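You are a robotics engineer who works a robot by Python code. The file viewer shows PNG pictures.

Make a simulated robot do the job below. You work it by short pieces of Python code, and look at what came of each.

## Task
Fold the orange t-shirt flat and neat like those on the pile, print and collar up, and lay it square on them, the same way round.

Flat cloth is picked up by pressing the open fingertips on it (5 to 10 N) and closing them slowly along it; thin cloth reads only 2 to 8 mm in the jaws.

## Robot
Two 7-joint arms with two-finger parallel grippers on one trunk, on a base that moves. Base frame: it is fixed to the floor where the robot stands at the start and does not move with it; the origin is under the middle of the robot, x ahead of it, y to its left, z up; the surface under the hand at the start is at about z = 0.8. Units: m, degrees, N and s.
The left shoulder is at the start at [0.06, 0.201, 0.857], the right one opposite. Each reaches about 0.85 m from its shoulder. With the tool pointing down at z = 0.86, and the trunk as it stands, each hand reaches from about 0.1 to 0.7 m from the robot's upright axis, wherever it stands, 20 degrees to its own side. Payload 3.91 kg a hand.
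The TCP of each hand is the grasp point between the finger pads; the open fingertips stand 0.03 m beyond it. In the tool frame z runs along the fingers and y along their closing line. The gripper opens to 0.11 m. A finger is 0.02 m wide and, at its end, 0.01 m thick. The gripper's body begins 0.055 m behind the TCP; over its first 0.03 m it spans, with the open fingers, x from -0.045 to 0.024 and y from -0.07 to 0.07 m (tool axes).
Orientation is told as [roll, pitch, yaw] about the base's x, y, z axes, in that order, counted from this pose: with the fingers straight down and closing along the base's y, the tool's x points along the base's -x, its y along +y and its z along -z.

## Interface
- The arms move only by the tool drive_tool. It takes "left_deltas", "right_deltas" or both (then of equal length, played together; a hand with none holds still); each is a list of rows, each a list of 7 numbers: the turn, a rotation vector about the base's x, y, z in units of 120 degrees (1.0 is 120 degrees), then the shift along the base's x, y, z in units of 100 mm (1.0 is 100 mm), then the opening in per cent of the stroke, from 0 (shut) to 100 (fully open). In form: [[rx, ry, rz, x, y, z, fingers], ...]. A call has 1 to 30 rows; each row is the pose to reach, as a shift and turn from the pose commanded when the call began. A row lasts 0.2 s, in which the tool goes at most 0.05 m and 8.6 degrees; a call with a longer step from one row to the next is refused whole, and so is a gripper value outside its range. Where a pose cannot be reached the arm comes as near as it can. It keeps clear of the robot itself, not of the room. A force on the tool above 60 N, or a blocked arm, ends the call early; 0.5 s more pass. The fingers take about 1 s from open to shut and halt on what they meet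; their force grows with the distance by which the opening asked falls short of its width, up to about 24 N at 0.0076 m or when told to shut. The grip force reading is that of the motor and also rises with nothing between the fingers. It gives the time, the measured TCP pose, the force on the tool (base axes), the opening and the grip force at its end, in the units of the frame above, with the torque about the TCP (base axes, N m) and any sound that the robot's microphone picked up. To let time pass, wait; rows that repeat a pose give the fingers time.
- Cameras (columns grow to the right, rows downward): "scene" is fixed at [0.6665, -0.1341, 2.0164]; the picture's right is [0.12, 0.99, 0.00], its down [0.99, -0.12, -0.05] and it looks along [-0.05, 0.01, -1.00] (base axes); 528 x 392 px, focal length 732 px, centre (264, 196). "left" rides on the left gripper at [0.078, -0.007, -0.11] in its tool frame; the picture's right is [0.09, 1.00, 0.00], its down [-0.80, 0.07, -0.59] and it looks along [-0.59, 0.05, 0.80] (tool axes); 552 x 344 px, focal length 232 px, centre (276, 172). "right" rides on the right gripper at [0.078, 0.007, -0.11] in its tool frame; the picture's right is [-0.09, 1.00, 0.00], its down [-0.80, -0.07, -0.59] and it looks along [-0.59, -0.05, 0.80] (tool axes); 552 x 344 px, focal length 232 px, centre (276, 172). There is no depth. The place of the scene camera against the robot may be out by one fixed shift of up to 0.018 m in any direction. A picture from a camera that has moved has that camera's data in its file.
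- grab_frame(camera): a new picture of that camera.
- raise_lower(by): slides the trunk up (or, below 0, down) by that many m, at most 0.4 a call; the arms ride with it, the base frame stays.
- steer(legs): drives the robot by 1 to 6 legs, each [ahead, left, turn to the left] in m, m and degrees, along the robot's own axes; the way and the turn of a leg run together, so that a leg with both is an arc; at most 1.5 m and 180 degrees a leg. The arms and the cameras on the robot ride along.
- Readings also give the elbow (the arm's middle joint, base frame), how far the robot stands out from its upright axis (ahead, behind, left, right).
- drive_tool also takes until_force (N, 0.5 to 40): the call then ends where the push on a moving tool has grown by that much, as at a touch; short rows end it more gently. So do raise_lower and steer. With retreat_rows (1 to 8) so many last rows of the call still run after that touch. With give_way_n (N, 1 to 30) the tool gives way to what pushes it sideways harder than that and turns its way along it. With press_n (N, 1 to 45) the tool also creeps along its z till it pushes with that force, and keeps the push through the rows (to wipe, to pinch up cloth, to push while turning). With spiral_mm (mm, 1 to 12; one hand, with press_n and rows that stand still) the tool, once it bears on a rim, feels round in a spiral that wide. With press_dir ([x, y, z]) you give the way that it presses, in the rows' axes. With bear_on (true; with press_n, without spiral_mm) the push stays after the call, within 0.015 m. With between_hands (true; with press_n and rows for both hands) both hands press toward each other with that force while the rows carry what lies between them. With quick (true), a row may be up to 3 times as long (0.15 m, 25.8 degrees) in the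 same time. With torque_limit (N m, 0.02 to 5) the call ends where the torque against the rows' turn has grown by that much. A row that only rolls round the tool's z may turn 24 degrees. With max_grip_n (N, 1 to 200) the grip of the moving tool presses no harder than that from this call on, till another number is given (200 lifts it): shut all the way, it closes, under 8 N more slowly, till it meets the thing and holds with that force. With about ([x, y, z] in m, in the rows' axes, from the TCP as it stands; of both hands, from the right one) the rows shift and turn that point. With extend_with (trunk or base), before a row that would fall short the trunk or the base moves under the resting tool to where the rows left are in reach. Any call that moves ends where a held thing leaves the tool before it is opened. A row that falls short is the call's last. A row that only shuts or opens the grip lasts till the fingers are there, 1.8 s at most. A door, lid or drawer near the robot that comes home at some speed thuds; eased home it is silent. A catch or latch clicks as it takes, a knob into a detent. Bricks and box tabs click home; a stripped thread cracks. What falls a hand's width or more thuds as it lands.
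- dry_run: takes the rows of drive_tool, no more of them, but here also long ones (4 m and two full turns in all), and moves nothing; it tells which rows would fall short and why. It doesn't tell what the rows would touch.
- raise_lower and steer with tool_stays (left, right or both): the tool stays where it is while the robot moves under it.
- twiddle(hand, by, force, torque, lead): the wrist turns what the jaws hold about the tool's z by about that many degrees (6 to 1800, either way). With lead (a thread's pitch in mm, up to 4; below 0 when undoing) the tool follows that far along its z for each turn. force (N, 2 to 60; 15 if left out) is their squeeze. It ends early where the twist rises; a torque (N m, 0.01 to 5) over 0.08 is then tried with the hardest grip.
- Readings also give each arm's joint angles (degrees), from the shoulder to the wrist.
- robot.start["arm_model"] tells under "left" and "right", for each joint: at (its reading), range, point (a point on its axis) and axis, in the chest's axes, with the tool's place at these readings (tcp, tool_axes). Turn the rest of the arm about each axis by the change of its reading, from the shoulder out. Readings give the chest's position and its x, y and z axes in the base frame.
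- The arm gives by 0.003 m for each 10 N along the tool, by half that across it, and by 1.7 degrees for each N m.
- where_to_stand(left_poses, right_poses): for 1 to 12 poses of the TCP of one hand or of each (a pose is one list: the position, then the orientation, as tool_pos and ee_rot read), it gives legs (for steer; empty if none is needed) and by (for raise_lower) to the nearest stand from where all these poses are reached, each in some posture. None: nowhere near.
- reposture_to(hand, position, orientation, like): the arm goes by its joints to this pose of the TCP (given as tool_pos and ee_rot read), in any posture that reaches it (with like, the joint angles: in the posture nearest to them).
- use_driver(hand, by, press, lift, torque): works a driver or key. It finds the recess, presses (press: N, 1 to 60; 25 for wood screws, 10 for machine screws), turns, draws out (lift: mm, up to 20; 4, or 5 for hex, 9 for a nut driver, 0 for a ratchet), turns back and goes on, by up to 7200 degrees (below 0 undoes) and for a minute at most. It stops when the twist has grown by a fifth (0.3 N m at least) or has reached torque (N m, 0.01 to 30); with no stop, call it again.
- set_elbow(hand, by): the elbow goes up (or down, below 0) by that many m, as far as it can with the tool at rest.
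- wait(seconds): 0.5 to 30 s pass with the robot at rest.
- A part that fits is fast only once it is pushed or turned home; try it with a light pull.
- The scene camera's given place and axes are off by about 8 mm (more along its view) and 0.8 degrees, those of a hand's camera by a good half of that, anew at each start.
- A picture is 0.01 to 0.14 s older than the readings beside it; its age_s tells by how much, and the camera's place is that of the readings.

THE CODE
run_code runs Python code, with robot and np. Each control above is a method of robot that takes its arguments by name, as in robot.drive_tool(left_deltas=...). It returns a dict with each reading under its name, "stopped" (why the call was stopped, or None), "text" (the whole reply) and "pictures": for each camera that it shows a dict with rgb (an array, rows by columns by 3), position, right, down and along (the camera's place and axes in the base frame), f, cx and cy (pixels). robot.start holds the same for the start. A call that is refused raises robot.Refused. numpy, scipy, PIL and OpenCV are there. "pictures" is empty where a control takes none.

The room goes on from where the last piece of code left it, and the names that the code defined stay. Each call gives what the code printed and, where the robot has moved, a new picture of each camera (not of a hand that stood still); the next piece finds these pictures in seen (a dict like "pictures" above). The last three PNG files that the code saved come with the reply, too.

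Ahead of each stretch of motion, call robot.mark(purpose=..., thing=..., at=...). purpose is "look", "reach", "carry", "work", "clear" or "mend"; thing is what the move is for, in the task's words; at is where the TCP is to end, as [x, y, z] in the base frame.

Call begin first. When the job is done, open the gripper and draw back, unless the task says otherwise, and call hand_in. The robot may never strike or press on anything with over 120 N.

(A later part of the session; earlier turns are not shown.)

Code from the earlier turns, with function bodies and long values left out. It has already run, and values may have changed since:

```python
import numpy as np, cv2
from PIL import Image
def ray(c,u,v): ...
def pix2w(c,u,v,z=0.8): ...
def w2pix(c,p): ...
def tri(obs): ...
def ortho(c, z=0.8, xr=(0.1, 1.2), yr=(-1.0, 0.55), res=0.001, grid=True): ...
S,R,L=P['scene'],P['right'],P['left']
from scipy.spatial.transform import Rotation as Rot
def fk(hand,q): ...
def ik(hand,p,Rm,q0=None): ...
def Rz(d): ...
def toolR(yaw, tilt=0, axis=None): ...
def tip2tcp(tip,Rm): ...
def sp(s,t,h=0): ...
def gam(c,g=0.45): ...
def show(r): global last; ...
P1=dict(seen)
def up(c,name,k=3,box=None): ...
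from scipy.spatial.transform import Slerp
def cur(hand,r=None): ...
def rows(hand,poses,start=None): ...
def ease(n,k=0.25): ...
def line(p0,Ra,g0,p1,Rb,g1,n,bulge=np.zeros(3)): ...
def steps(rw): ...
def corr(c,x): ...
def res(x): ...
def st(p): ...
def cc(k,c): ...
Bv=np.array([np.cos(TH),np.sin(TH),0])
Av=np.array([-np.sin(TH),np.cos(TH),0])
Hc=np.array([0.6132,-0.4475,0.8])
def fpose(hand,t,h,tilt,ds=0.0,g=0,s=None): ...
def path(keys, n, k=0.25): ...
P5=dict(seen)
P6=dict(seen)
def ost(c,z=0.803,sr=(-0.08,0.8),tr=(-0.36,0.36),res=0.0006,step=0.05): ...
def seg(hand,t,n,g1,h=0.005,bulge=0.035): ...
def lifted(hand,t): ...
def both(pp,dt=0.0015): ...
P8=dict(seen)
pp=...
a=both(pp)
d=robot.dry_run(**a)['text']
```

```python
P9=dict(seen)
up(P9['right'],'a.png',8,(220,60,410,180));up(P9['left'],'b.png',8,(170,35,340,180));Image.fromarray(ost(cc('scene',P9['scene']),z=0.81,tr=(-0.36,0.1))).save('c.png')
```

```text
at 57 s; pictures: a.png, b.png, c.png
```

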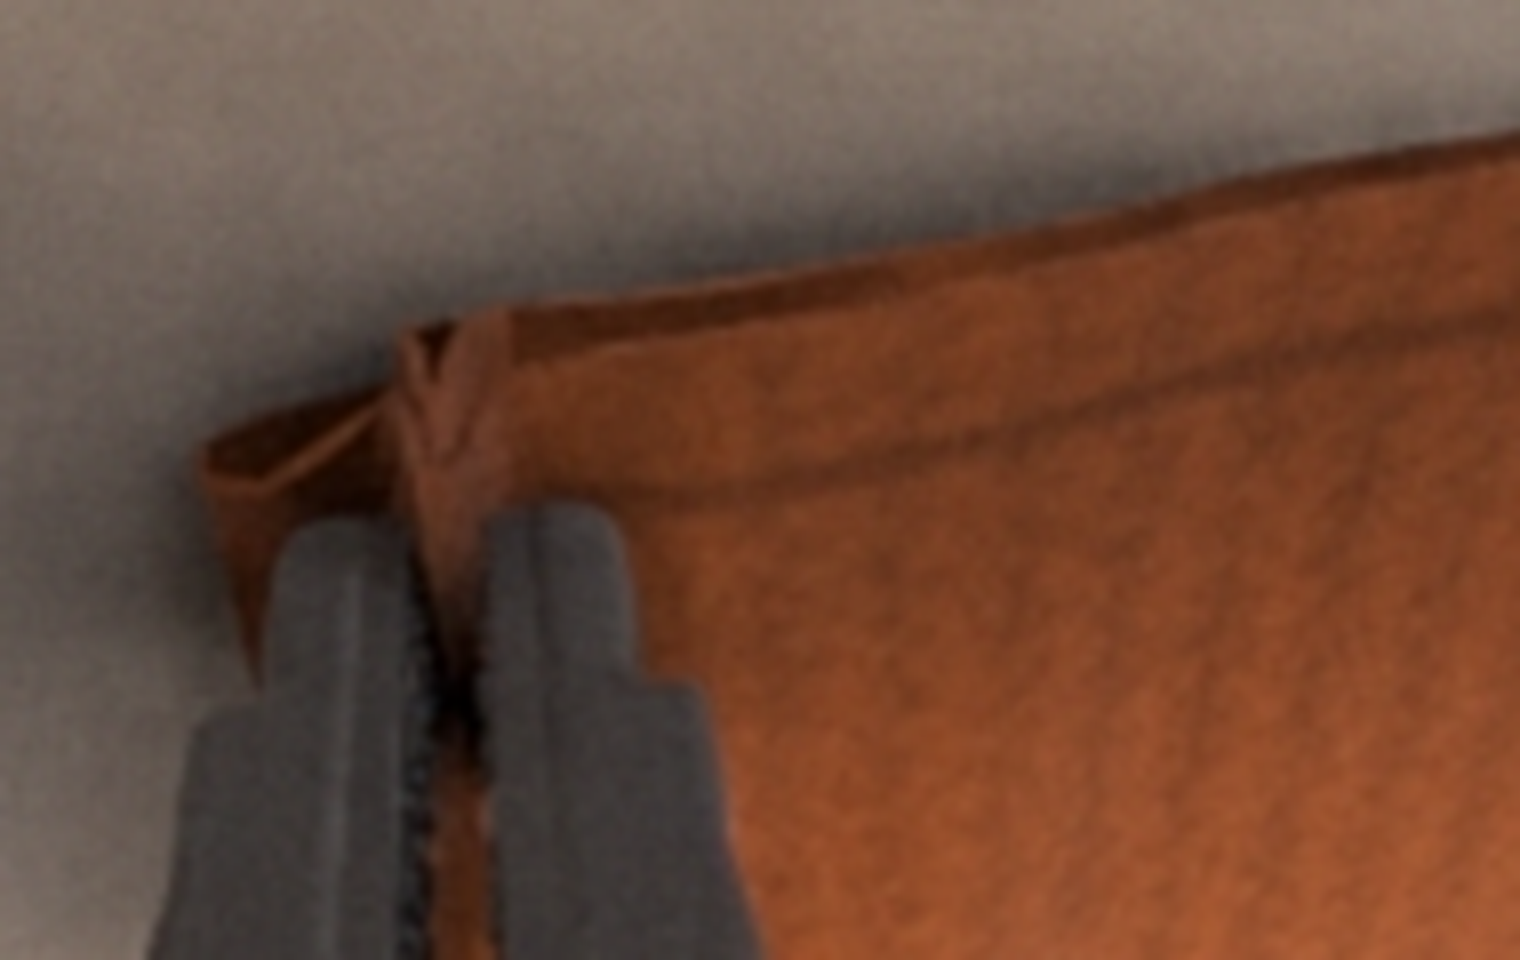

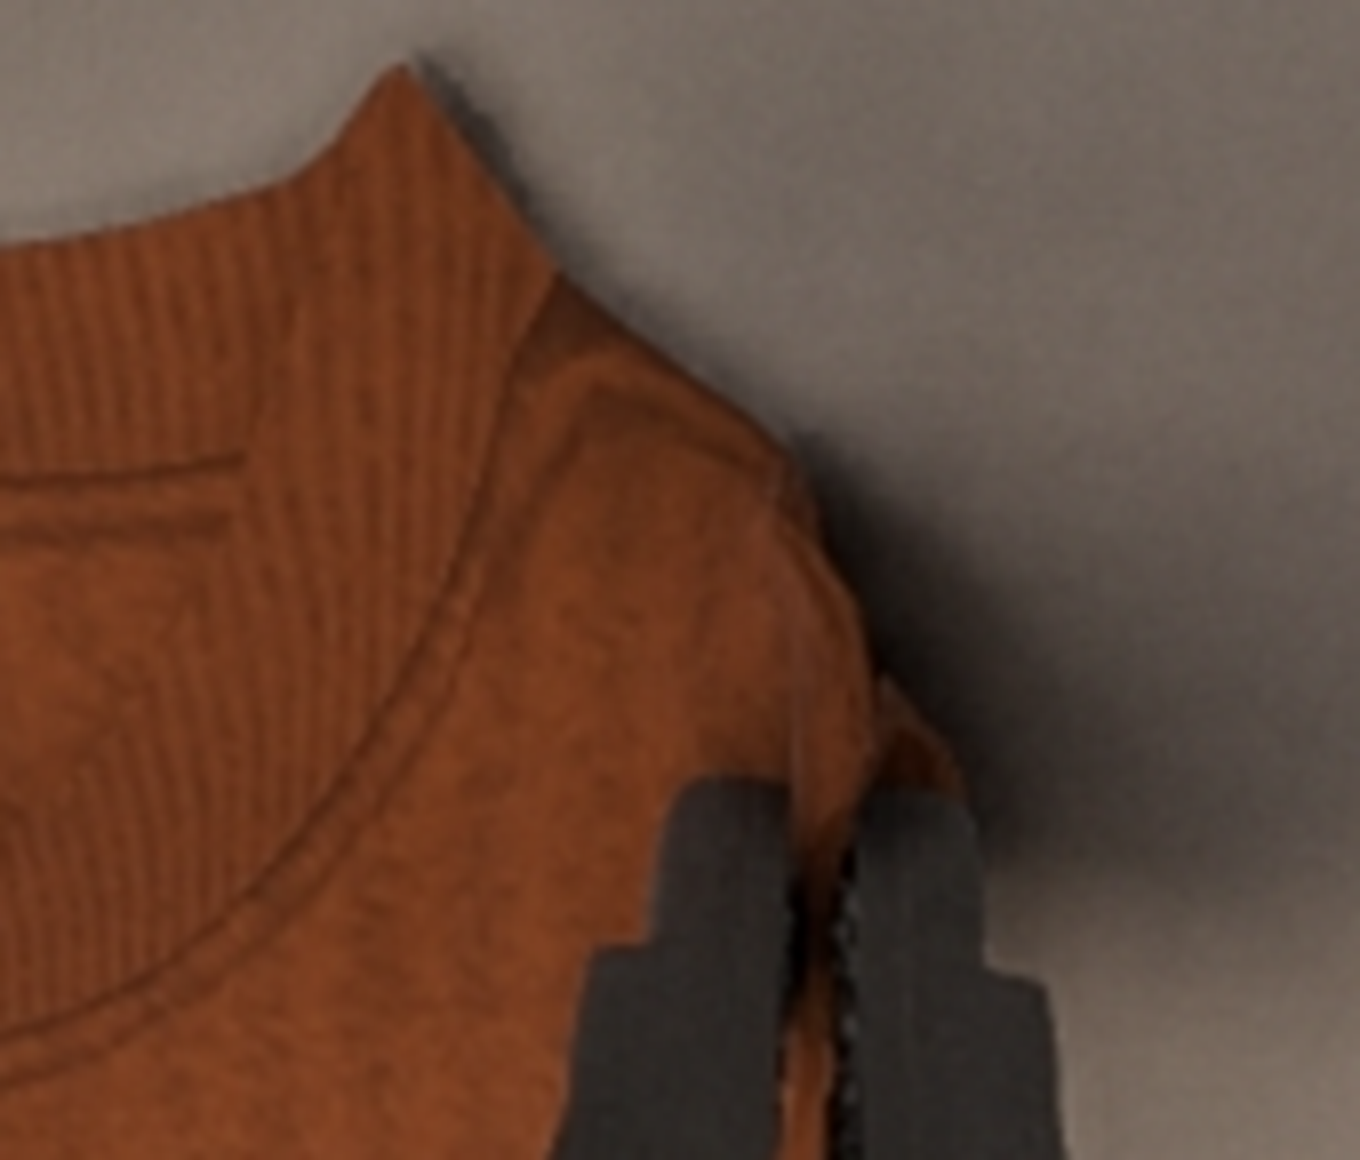

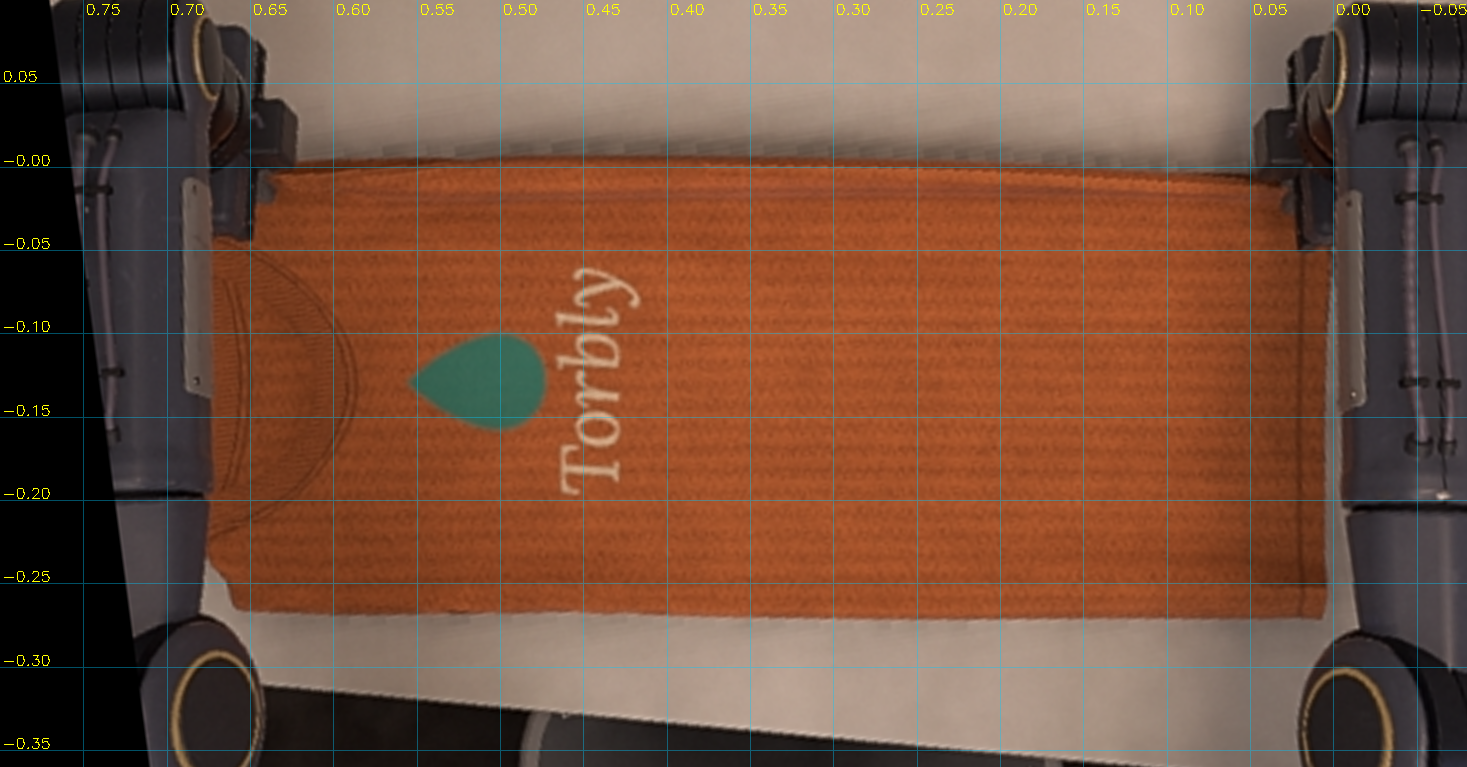

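```python
g9=[robot.grab_frame(camera='scene')['pictures']['scene'] for i in range(4)]
c9=dict(g9[0]);c9['rgb']=np.mean([g['rgb'] for g in g9],0).astype(np.uint8)
a=ost(cc('scene',c9),z=0.815,sr=(-0.02,0.7),tr=(-0.08,0.04),res=0.00045,step=1)
b=ost(cc('scene',P5['scene']),z=0.815,sr=(-0.02,0.7),tr=(-0.30,-0.18),res=0.00045,step=1)[::-1]
c=ost(cc('scene',c9),z=0.81,sr=(-0.02,0.7),tr=(-0.30,-0.18),res=0.00045,step=1)[::-1]
im=np.vstack([a,b,c]);im=cv2.resize(im,None,fx=1,fy=1.6,interpolation=cv2.INTER_CUBIC)
Image.fromarray(np.clip(im*1.35,0,255).astype(np.uint8)).save('a.png')
```

```text
at 60 s; pictures: a.png
```

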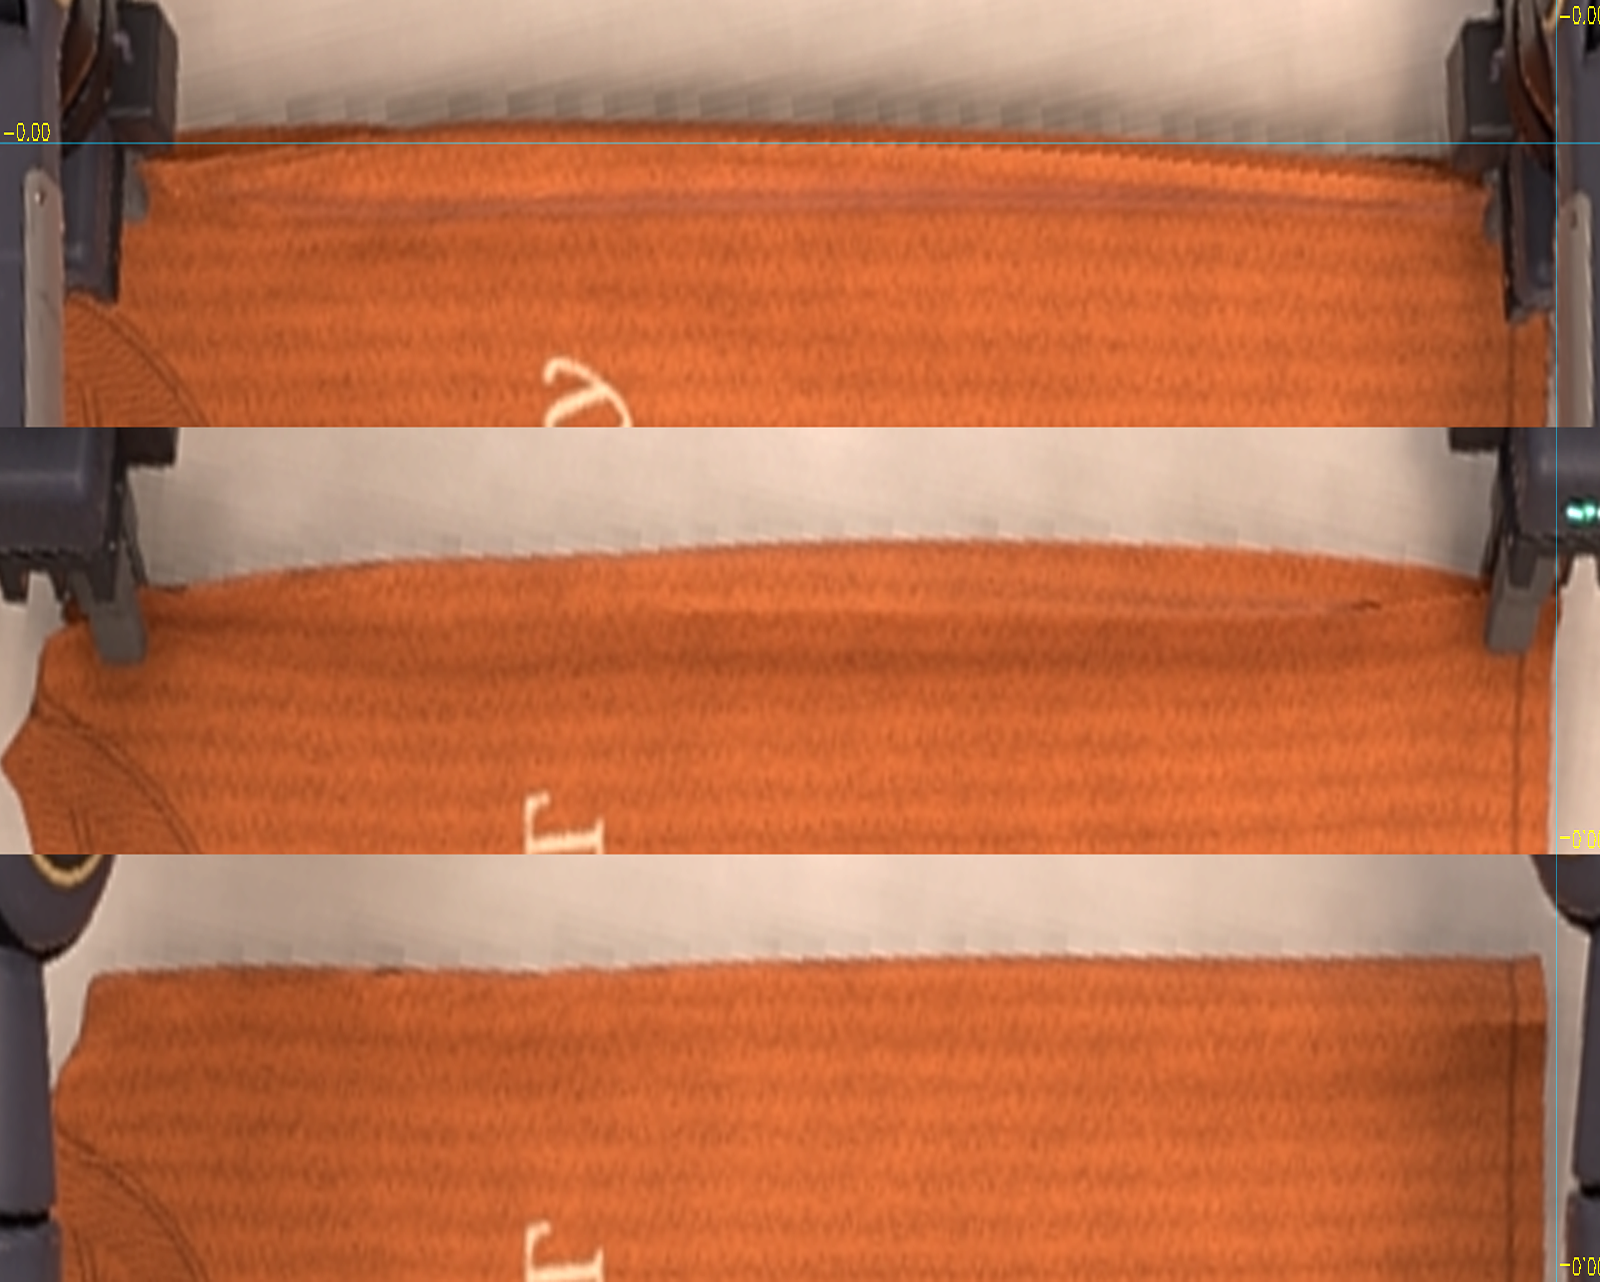

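```python
pp=[(-0.010,0.016,-13,0.003,0),(-0.006,0.017,-12,0.002,0),(-0.004,0.017,-11,0.001,10),(0.002,0.017,-10,0,22),(0.010,0.018,-8,0,34),(0.016,0.02,-6,0,40),(0.024,0.023,-4,0,44),(0.031,0.034,-2,0,45),(0.032,0.052,0,0,45),(0.028,0.07,0,0,45)]
a=both(pp);d=robot.dry_run(**a)['text'];print(steps(a['left_deltas']),d)
if 'every row' in d:
    robot.mark(purpose='clear',thing='orange t-shirt',at=list(map(float,fpose('left',*pp[-1])[0])))
    r=robot.drive_tool(**a);show(r)
```

```text
(np.float64(0.0184), np.float64(2.0)) every row is in reach
stopped: None t 63.3
left [0.8163, 0.161, 0.9005] [-0.2, 0.1, -106.1] F [0.2, 0.0, 0.0] w 0.048 g 0.1 q [7.3, 60.2, 2.4, 36.2, -22.3, 82.0, -93.7]
right [0.6459, -0.4294, 0.8998] [-0.2, -0.1, 74.3] F [0.4, 0.0, -0.3] w 0.048 g 0.0 q [7.4, 58.6, 4.7, 40.1, -24.3, 80.1, -91.1]
base [0.0968, 0.0385, -15.7] chest [0.0974, 0.0386, 1.006]
at 63 s; pictures: scene, right, left
```

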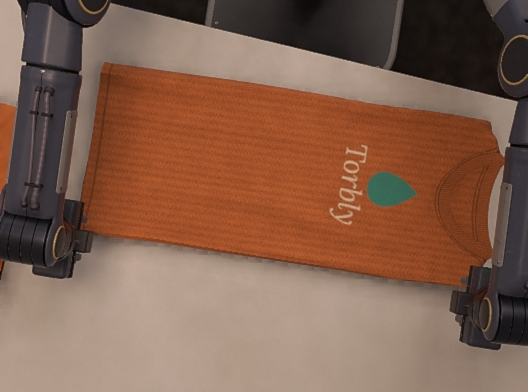

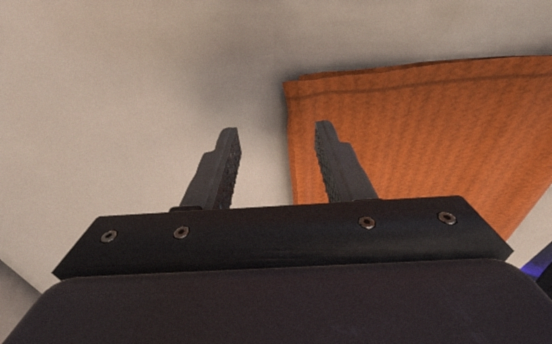

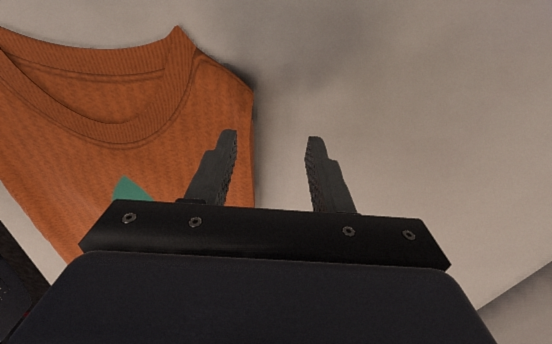

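```python
P10=dict(seen)
up(P10['right'],'a.png',6,(270,45,552,205));up(P10['left'],'b.png',5,(0,10,300,220));Image.fromarray(ost(cc('scene',P10['scene']),z=0.81,tr=(-0.36,0.1))).save('c.png')
```

```text
at 63 s; pictures: a.png, b.png, c.png
```

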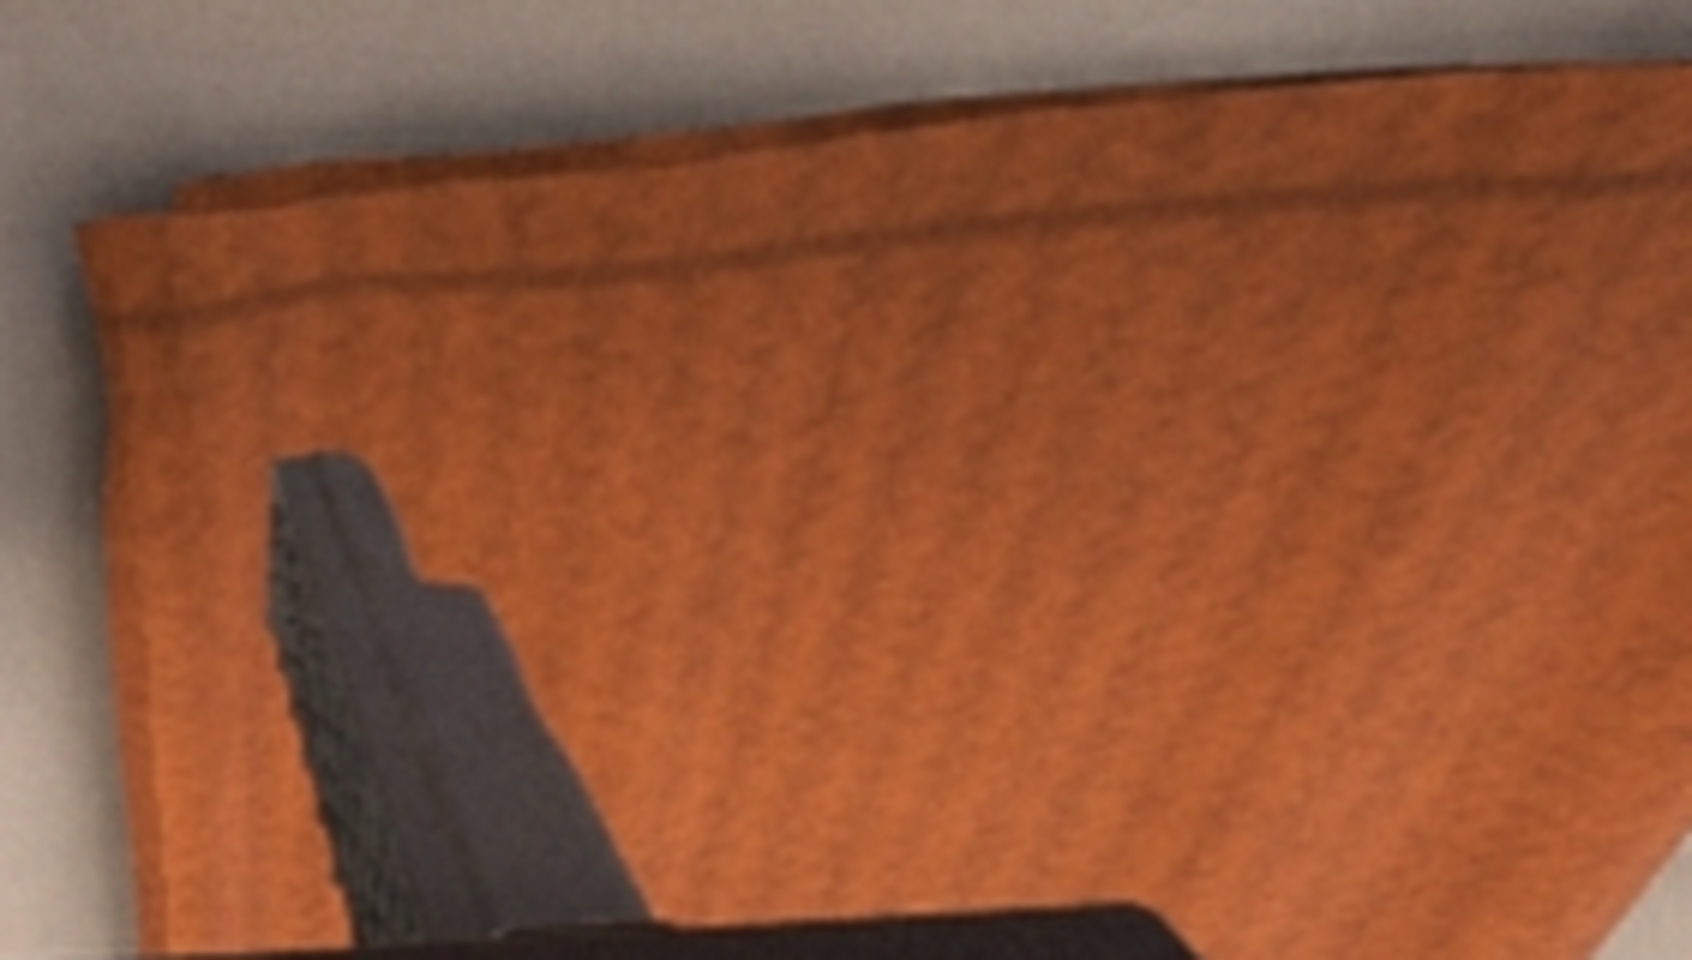

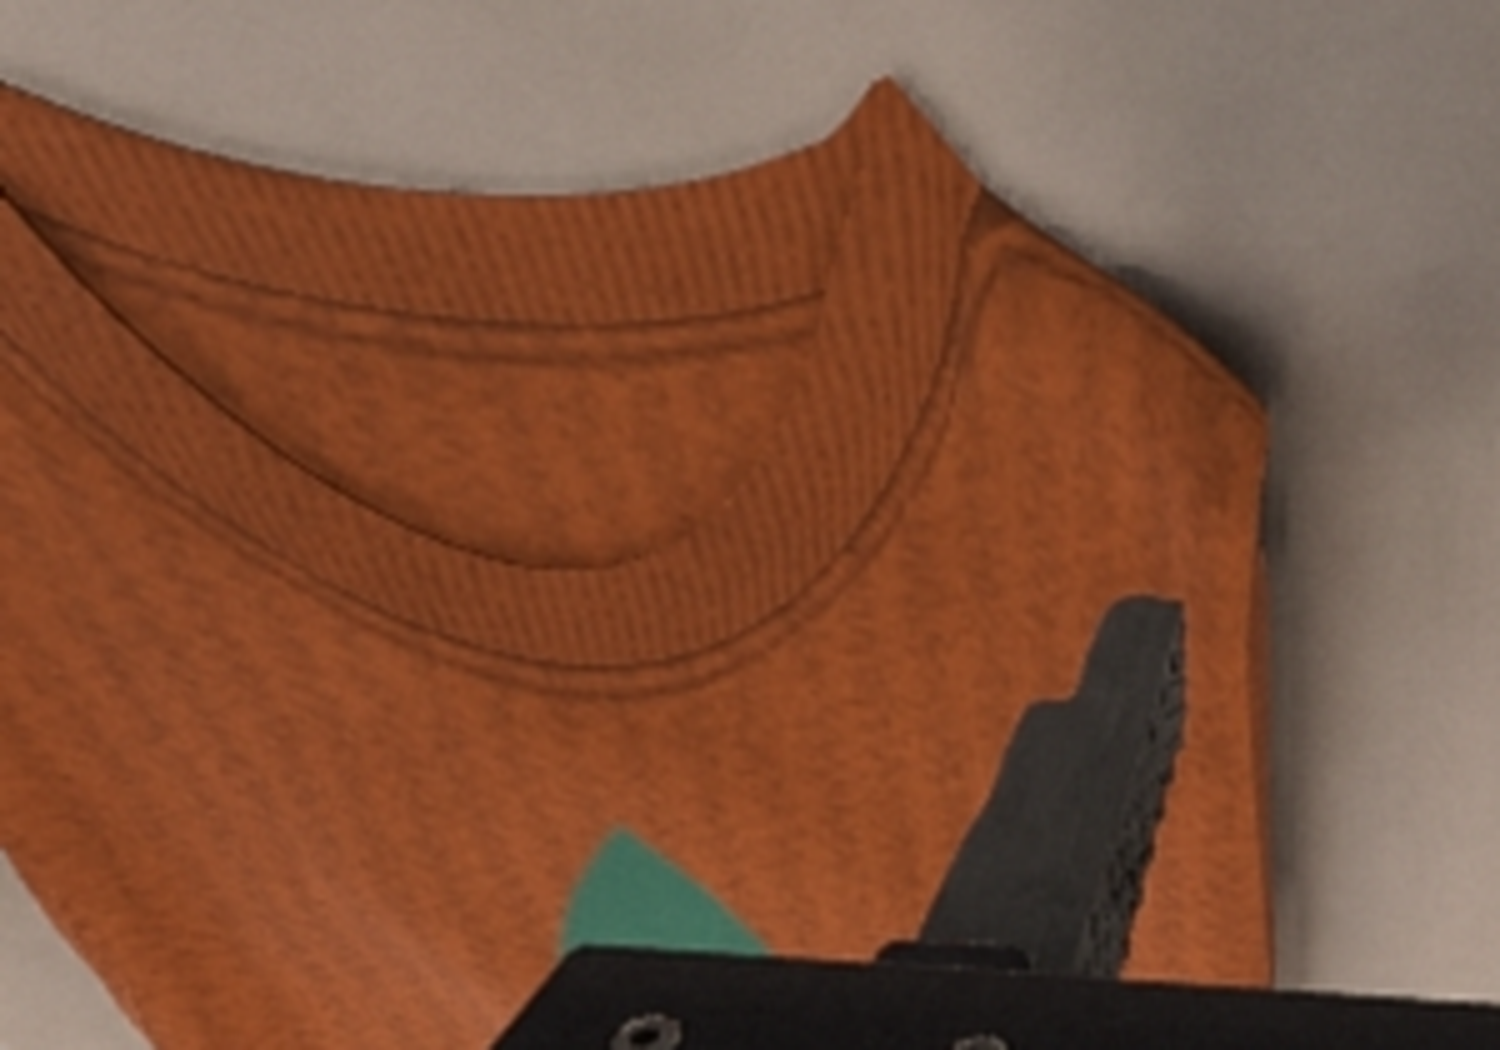

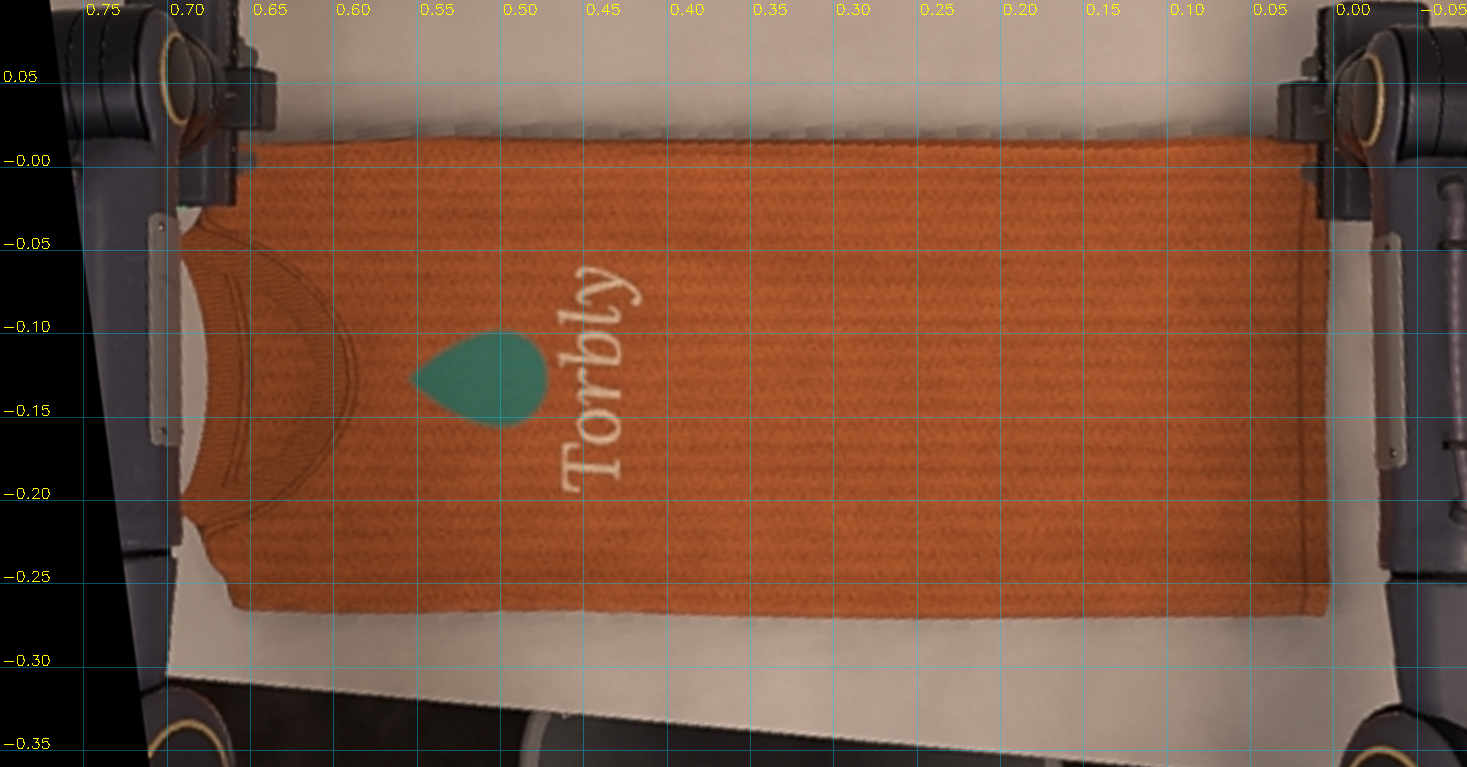

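```python
R0c,R1c,L1c,Sc=cc('right',R),cc('right',P1['right']),cc('left',P1['left']),cc('scene',S)
print('NL top',tri([(Sc,84/3,345/3),(R0c,545/3,258/3),(R1c,703/3,322/3)]))
print('T mark',tri([(R0c,403/3,432/3),(R1c,603/3,508/3)]))
print('leaf tip',tri([(R0c,313/3,530/3),(R1c,543/3,617/3)]))
print('collar R',tri([(R0c,243/3,645/3),(L1c,42/3,682/3)]))
def opile(c,z,ang=-22,res=0.0005):
    global Hc,Av,Bv
    sv=(Hc,Av,Bv);a=np.radians(ang);Bv=np.array([np.cos(a),np.sin(a),0]);Av=np.array([-np.sin(a),np.cos(a),0]);Hc=np.array([0,0,0.8])
    im=ost(c,z=z,sr=(-0.63,-0.24),tr=(0.53,1.0),res=res);Hc,Av,Bv=sv;return im
Image.fromarray(np.hstack([opile(R0c,0.85),opile(R1c,0.85)])).save('a.png')
Image.fromarray(np.hstack([opile(Sc,0.85),opile(L1c,0.85)])).save('b.png')
up(P1['left'],'c.png',10,(0,95,70,240))
```

```text
NL top (array([ 0.43493855, -0.49635863,  0.84374511]), [array([-0.2, -0. ]), array([0.1, 0.5]), array([ 0.1, -0.5])])
T mark (array([ 0.523988  , -0.61178085,  0.8426229 ]), [array([ 0.1, -0.5]), array([0.1, 0.4])])
leaf tip (array([ 0.58385467, -0.69348975,  0.8525657 ]), [array([-0. ,  0.2]), array([ 0. , -0.2])])
collar R (array([ 0.96577801, -1.17696397,  0.56602379]), [array([-0.4,  1.6]), array([ 0.5, -1.7])])
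at 63 s; pictures: a.png, b.png, c.png
```

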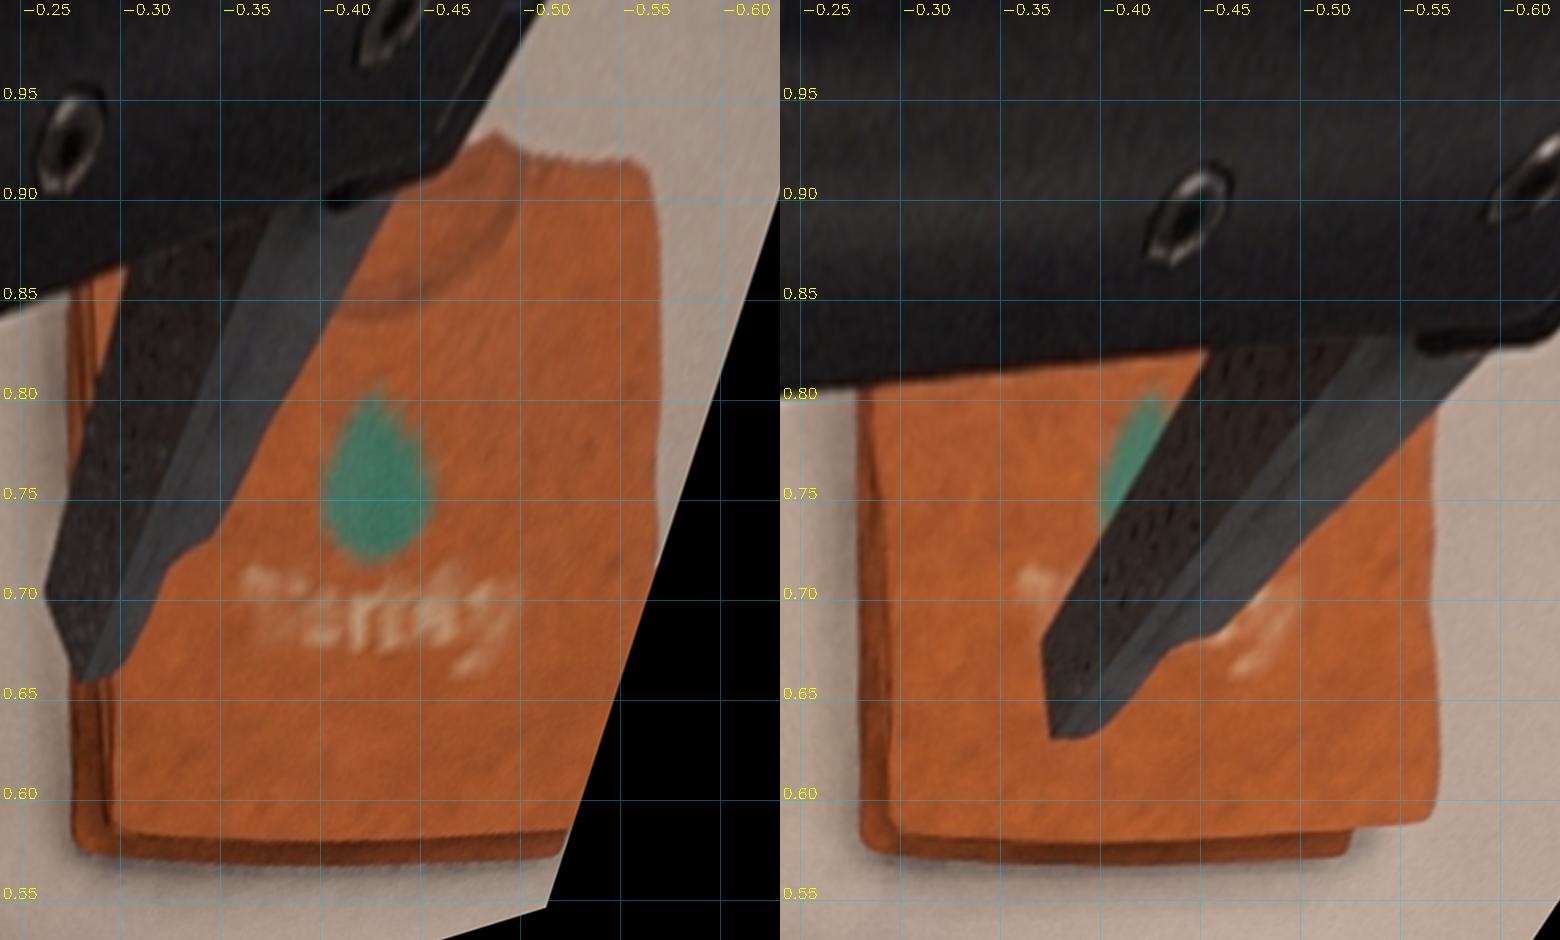

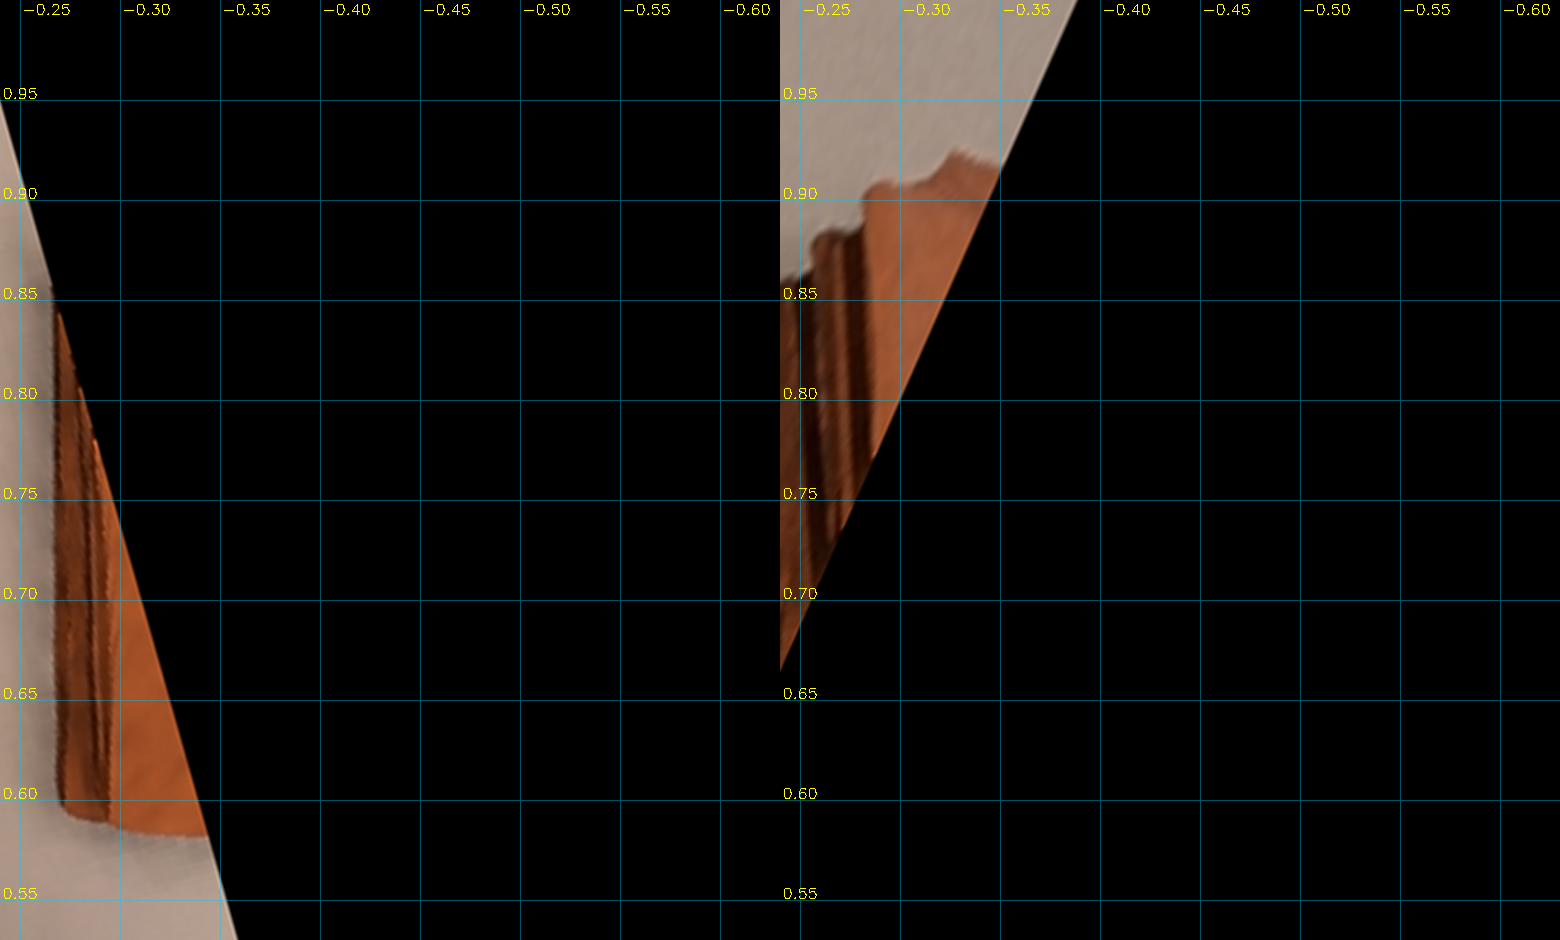

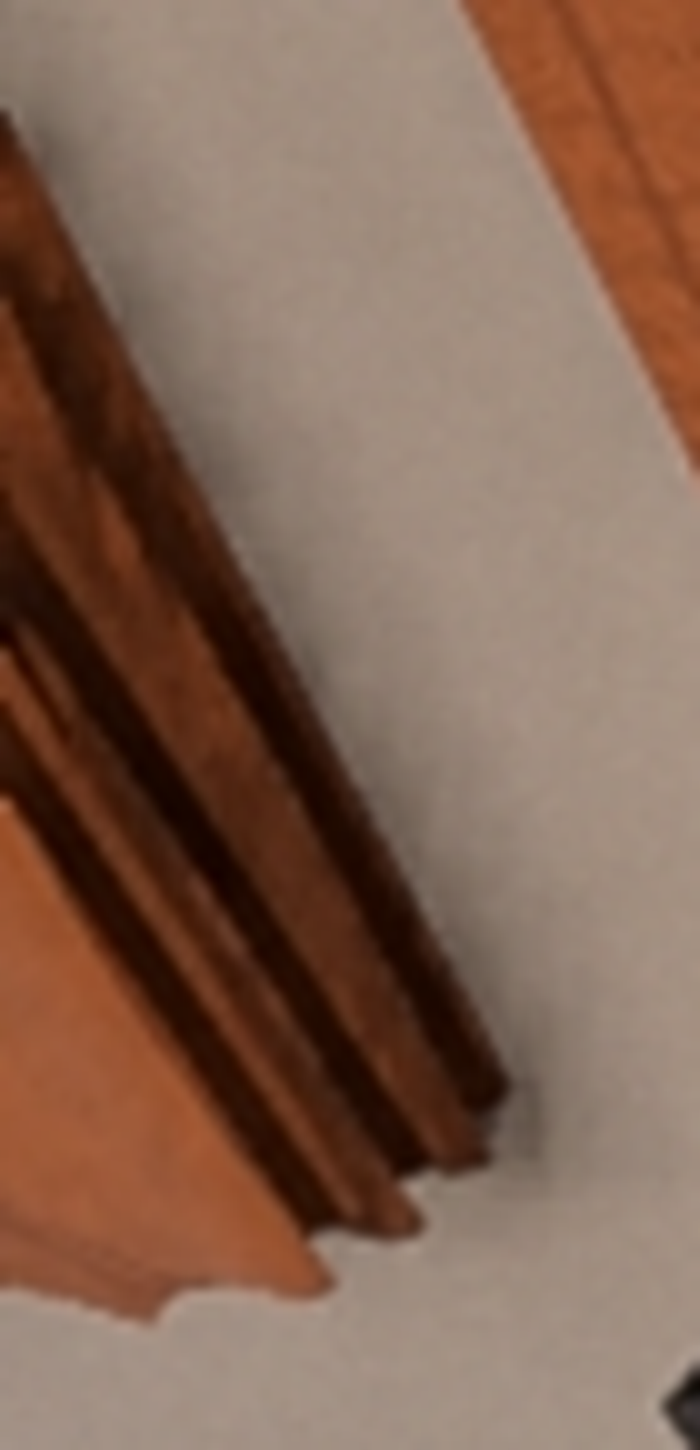

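```python
SM=0.338;TL,TR=-0.238,-0.016
RL3=toolR(-15.8);RR3=toolR(164.2)
def approach(hand,p1,Rb,g1,n=17,nh=14,nz=7):
    p0,Ra=cur(hand);sl=Slerp([0,1],Rot.from_matrix([Ra,Rb]))
    eh=np.r_[ease(nh),np.ones(n-nh)];ez=np.r_[np.zeros(n-nz),ease(nz,0.4)];out=[]
    for i in range(n):
        p=p0+(p1-p0)*eh[i];p[2]=p0[2]+(p1[2]-p0[2])*ez[i];out.append((p,sl(min(1,eh[i])).as_matrix(),45+(g1-45)*min(1,eh[i])))
    return out
la=rows('left',approach('left',sp(SM,TL,0.045),RL3,52));ra=rows('right',approach('right',sp(SM,TR,0.045),RR3,52))
print(steps(la),steps(ra));print(robot.dry_run(left_deltas=la,right_deltas=ra)['text'])
PA=np.radians(-21.5);U=np.array([np.cos(PA),np.sin(PA),0]);W=np.array([-np.sin(PA),np.cos(PA),0])
a22=np.radians(-22);U2=np.array([np.cos(a22),np.sin(a22),0]);W2=np.array([-np.sin(a22),np.cos(a22),0])
PC=0.756*U2-0.426*W2;print('pile centre',PC,PC@U,PC@W)
# base front and table edges
c=cc('left',P6['left']);c8=cc('left',P8['left'])
for (u,v) in [(5,715),(140,835)]: p=pix2w(R1c,u/3,v/3,0.8);print('right end',p@U,p@W)
for (u,v) in [(300,2),(1100,195),(1580,307)]: p=pix2w(Sc,u/3,v/3,0.8);print('near edge',p@U,p@W)
for zc in (1.136,):
  for pb in (0.11,0.14):
    base=pb*U+(PC@W)*W+np.array([0,0,zc]);Rb=Rz(-21.5);q=np.array(last['left_joint angles'])
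    for p,z,ti in [(0.93,1.22,55),(0.95,1.2,55),(0.95,1.2,45),(0.85,1.12,45),(0.7,0.97,35),(0.605,0.89,30),(0.58,0.95,15)]:
        Rm=toolR(-111.5,ti,U);P_=tip2tcp(p*U+(PC@W+0.111)*W+[0,0,z],Rm)
        q,e,ea=ik('left',Rb.T@(P_-base),Rb.T@Rm,q);print(zc,pb,p,z,ti,round(e),round(ea),q.round())
up(P6['left'],'a.png',5,(0,20,260,220))
```

```text
(np.float64(0.0372), np.float64(8.27)) (np.float64(0.029), np.float64(8.24))
every row is in reach
pile centre [ 0.54136859 -0.67818291  0.        ] 0.7522537097142062 -0.43258104006210757
right end 0.9826035380737052 -0.9754896112066466
right end 1.1871258305402503 -0.969942521735797
near edge 0.3637477924094102 -0.25016820311392096
near edge 0.36028344103855464 0.21621150236573705
near edge 0.3561302235336843 0.49267691152246845
1.136 0.11 0.93 1.22 55 0 0 [-17.  56.  -5.  37. -33.  39. -67.]
1.136 0.11 0.95 1.2 55 0 0 [-16.  62.  -4.  30. -33.  40. -69.]
1.136 0.11 0.95 1.2 45 7 2 [-15.  72.  -1.   4. -27.  62. -80.]
1.136 0.11 0.85 1.12 45 0 0 [-23.  48. -14.  66. -32.  30. -59.]
1.136 0.11 0.7 0.97 35 0 0 [-38.  48. -34. 102. -29.   6. -48.]
1.136 0.11 0.605 0.89 30 0 0 [-46.  57. -40. 118. -22. -10. -46.]
1.136 0.11 0.58 0.95 15 0 0 [-37.  40. -27. 112. -16.  23. -61.]
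1.136 0.14 0.93 1.22 55 0 0 [-20.  49.  -8.  50. -36.  35. -61.]
1.136 0.14 0.95 1.2 55 0 0 [-18.  54.  -7.  45. -36.  34. -63.]
1.136 0.14 0.95 1.2 45 0 0 [-16.  61.  -1.  24. -30.  55. -74.]
1.136 0.14 0.85 1.12 45 0 0 [-25.  43. -16.  75. -37.  27. -53.]
1.136 0.14 0.7 0.97 35 0 0 [-43.  47. -38. 109. -31.   3. -44.]
1.136 0.14 0.605 0.89 30 0 0 [-51.  58. -44. 124. -22. -14. -43.]
1.136 0.14 0.58 0.95 15 0 0 [-41.  37. -29. 118. -18.  21. -58.]
at 63 s; pictures: scene, a.png
```

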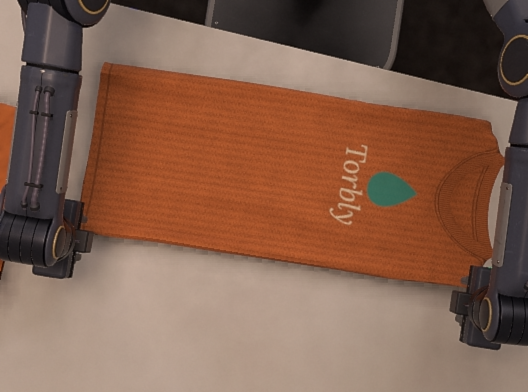

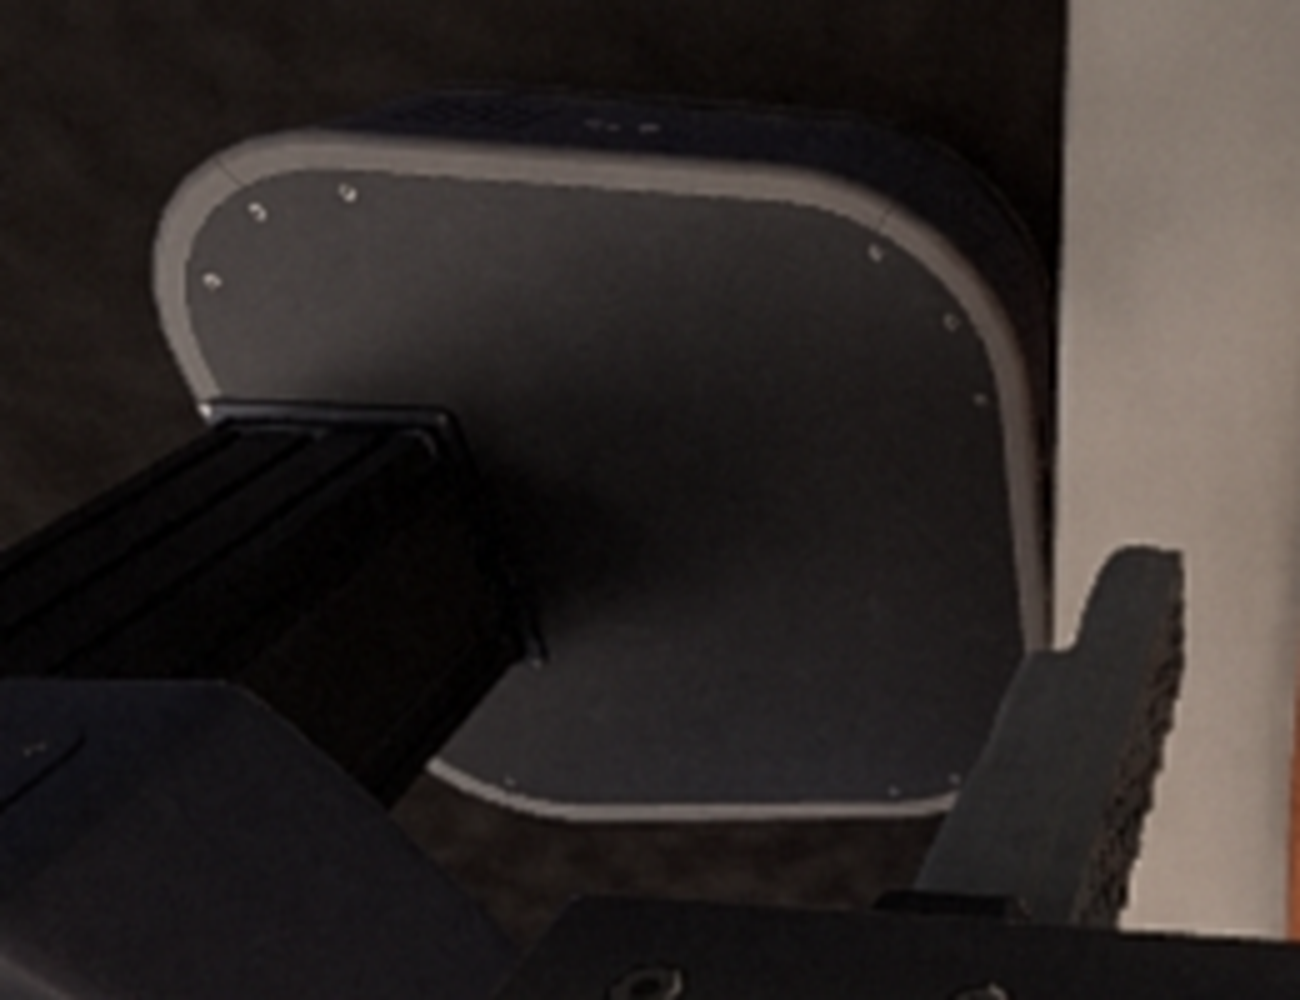

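```python
robot.mark(purpose='reach',thing='orange t-shirt, both edges at half length',at=list(map(float,sp(SM,TL,0.035))))
r=robot.drive_tool(left_deltas=la,right_deltas=ra);show(r)
print(st(r['left_tool_pos']),st(r['right_tool_pos']),r['left_elbow'],r['right_elbow'])
ok=r['stopped'] is None and np.linalg.norm(np.array(r['right_tool_pos'])-sp(SM,TR,0.045))<0.005 and np.linalg.norm(np.array(r['left_tool_pos'])-sp(SM,TL,0.045))<0.005
if ok:
    hold=[[0,0,0,0,0,0,52]]*8
    r=robot.drive_tool(left_deltas=hold,right_deltas=hold,press_n=8);show(r)
    if min(r['left_contact_force'][2],r['right_contact_force'][2])>5:
        gs=[48.5,45,41.5,38,34.5,31,27.5,24,20.5,17,13.5,0,0,0]
        sh=np.linspace(0.0001,0.0012,14)
        cl=lambda sg:[[0,0,0,*map(float,sg*Bv*x*10+Av*(i+1)*0.004),g] for i,(x,g) in enumerate(zip(sh,gs))]
        r=robot.drive_tool(left_deltas=cl(-1),right_deltas=cl(1),press_n=8);show(r)
```

```text
stopped: None t 67.0
left [0.4757, -0.0577, 0.8444] [0.0, 0.1, -15.8] F [0.1, -0.1, 0.2] w 0.0571 g 0.0 q [-42.5, 44.1, -15.5, 107.5, -10.2, 40.2, 38.6]
right [0.6896, -0.1176, 0.8449] [0.1, -0.1, 164.2] F [0.2, 0.0, 0.1] w 0.0571 g 0.0 q [-14.2, 71.0, 18.1, 47.9, -37.4, 74.2, -144.1]
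base [0.0968, 0.0385, -15.7] chest [0.0969, 0.0387, 1.0061]
(0.3376, -0.2384) (0.3382, -0.0163) [0.356, 0.107, 1.289] [0.406, -0.22, 1.137]
stopped: None t 69.0
left [0.4753, -0.0577, 0.8348] [0.0, 0.0, -15.8] F [0.1, 1.5, 8.8] w 0.0571 g 0.0 q [-42.1, 45.5, -15.5, 107.6, -10.2, 38.5, 38.6]
right [0.6899, -0.1176, 0.8342] [0.1, 0.0, 164.2] F [-0.4, 0.0, 7.3] w 0.0571 g 0.2 q [-13.9, 72.1, 17.8, 47.8, -37.6, 73.2, -144.1]
base [0.0967, 0.0386, -15.7] chest [0.096, 0.0391, 1.0061]
stopped: None t 74.8
left [0.4762, -0.0533, 0.8349] [-0.2, -0.3, -15.6] F [-0.1, -1.1, 8.7] w 0.0074 g 22.0 q [-41.7, 44.9, -15.7, 108.5, -10.4, 37.8, 38.3]
right [0.6926, -0.1137, 0.8342] [0.0, 0.3, 164.2] F [-1.9, -1.0, 9.0] w 0.0084 g 20.7 q [-14.5, 72.6, 17.8, 46.9, -37.7, 73.2, -144.0]
base [0.0967, 0.0385, -15.7] chest [0.0958, 0.0388, 1.0062]
at 75 s; pictures: scene, right, left
```

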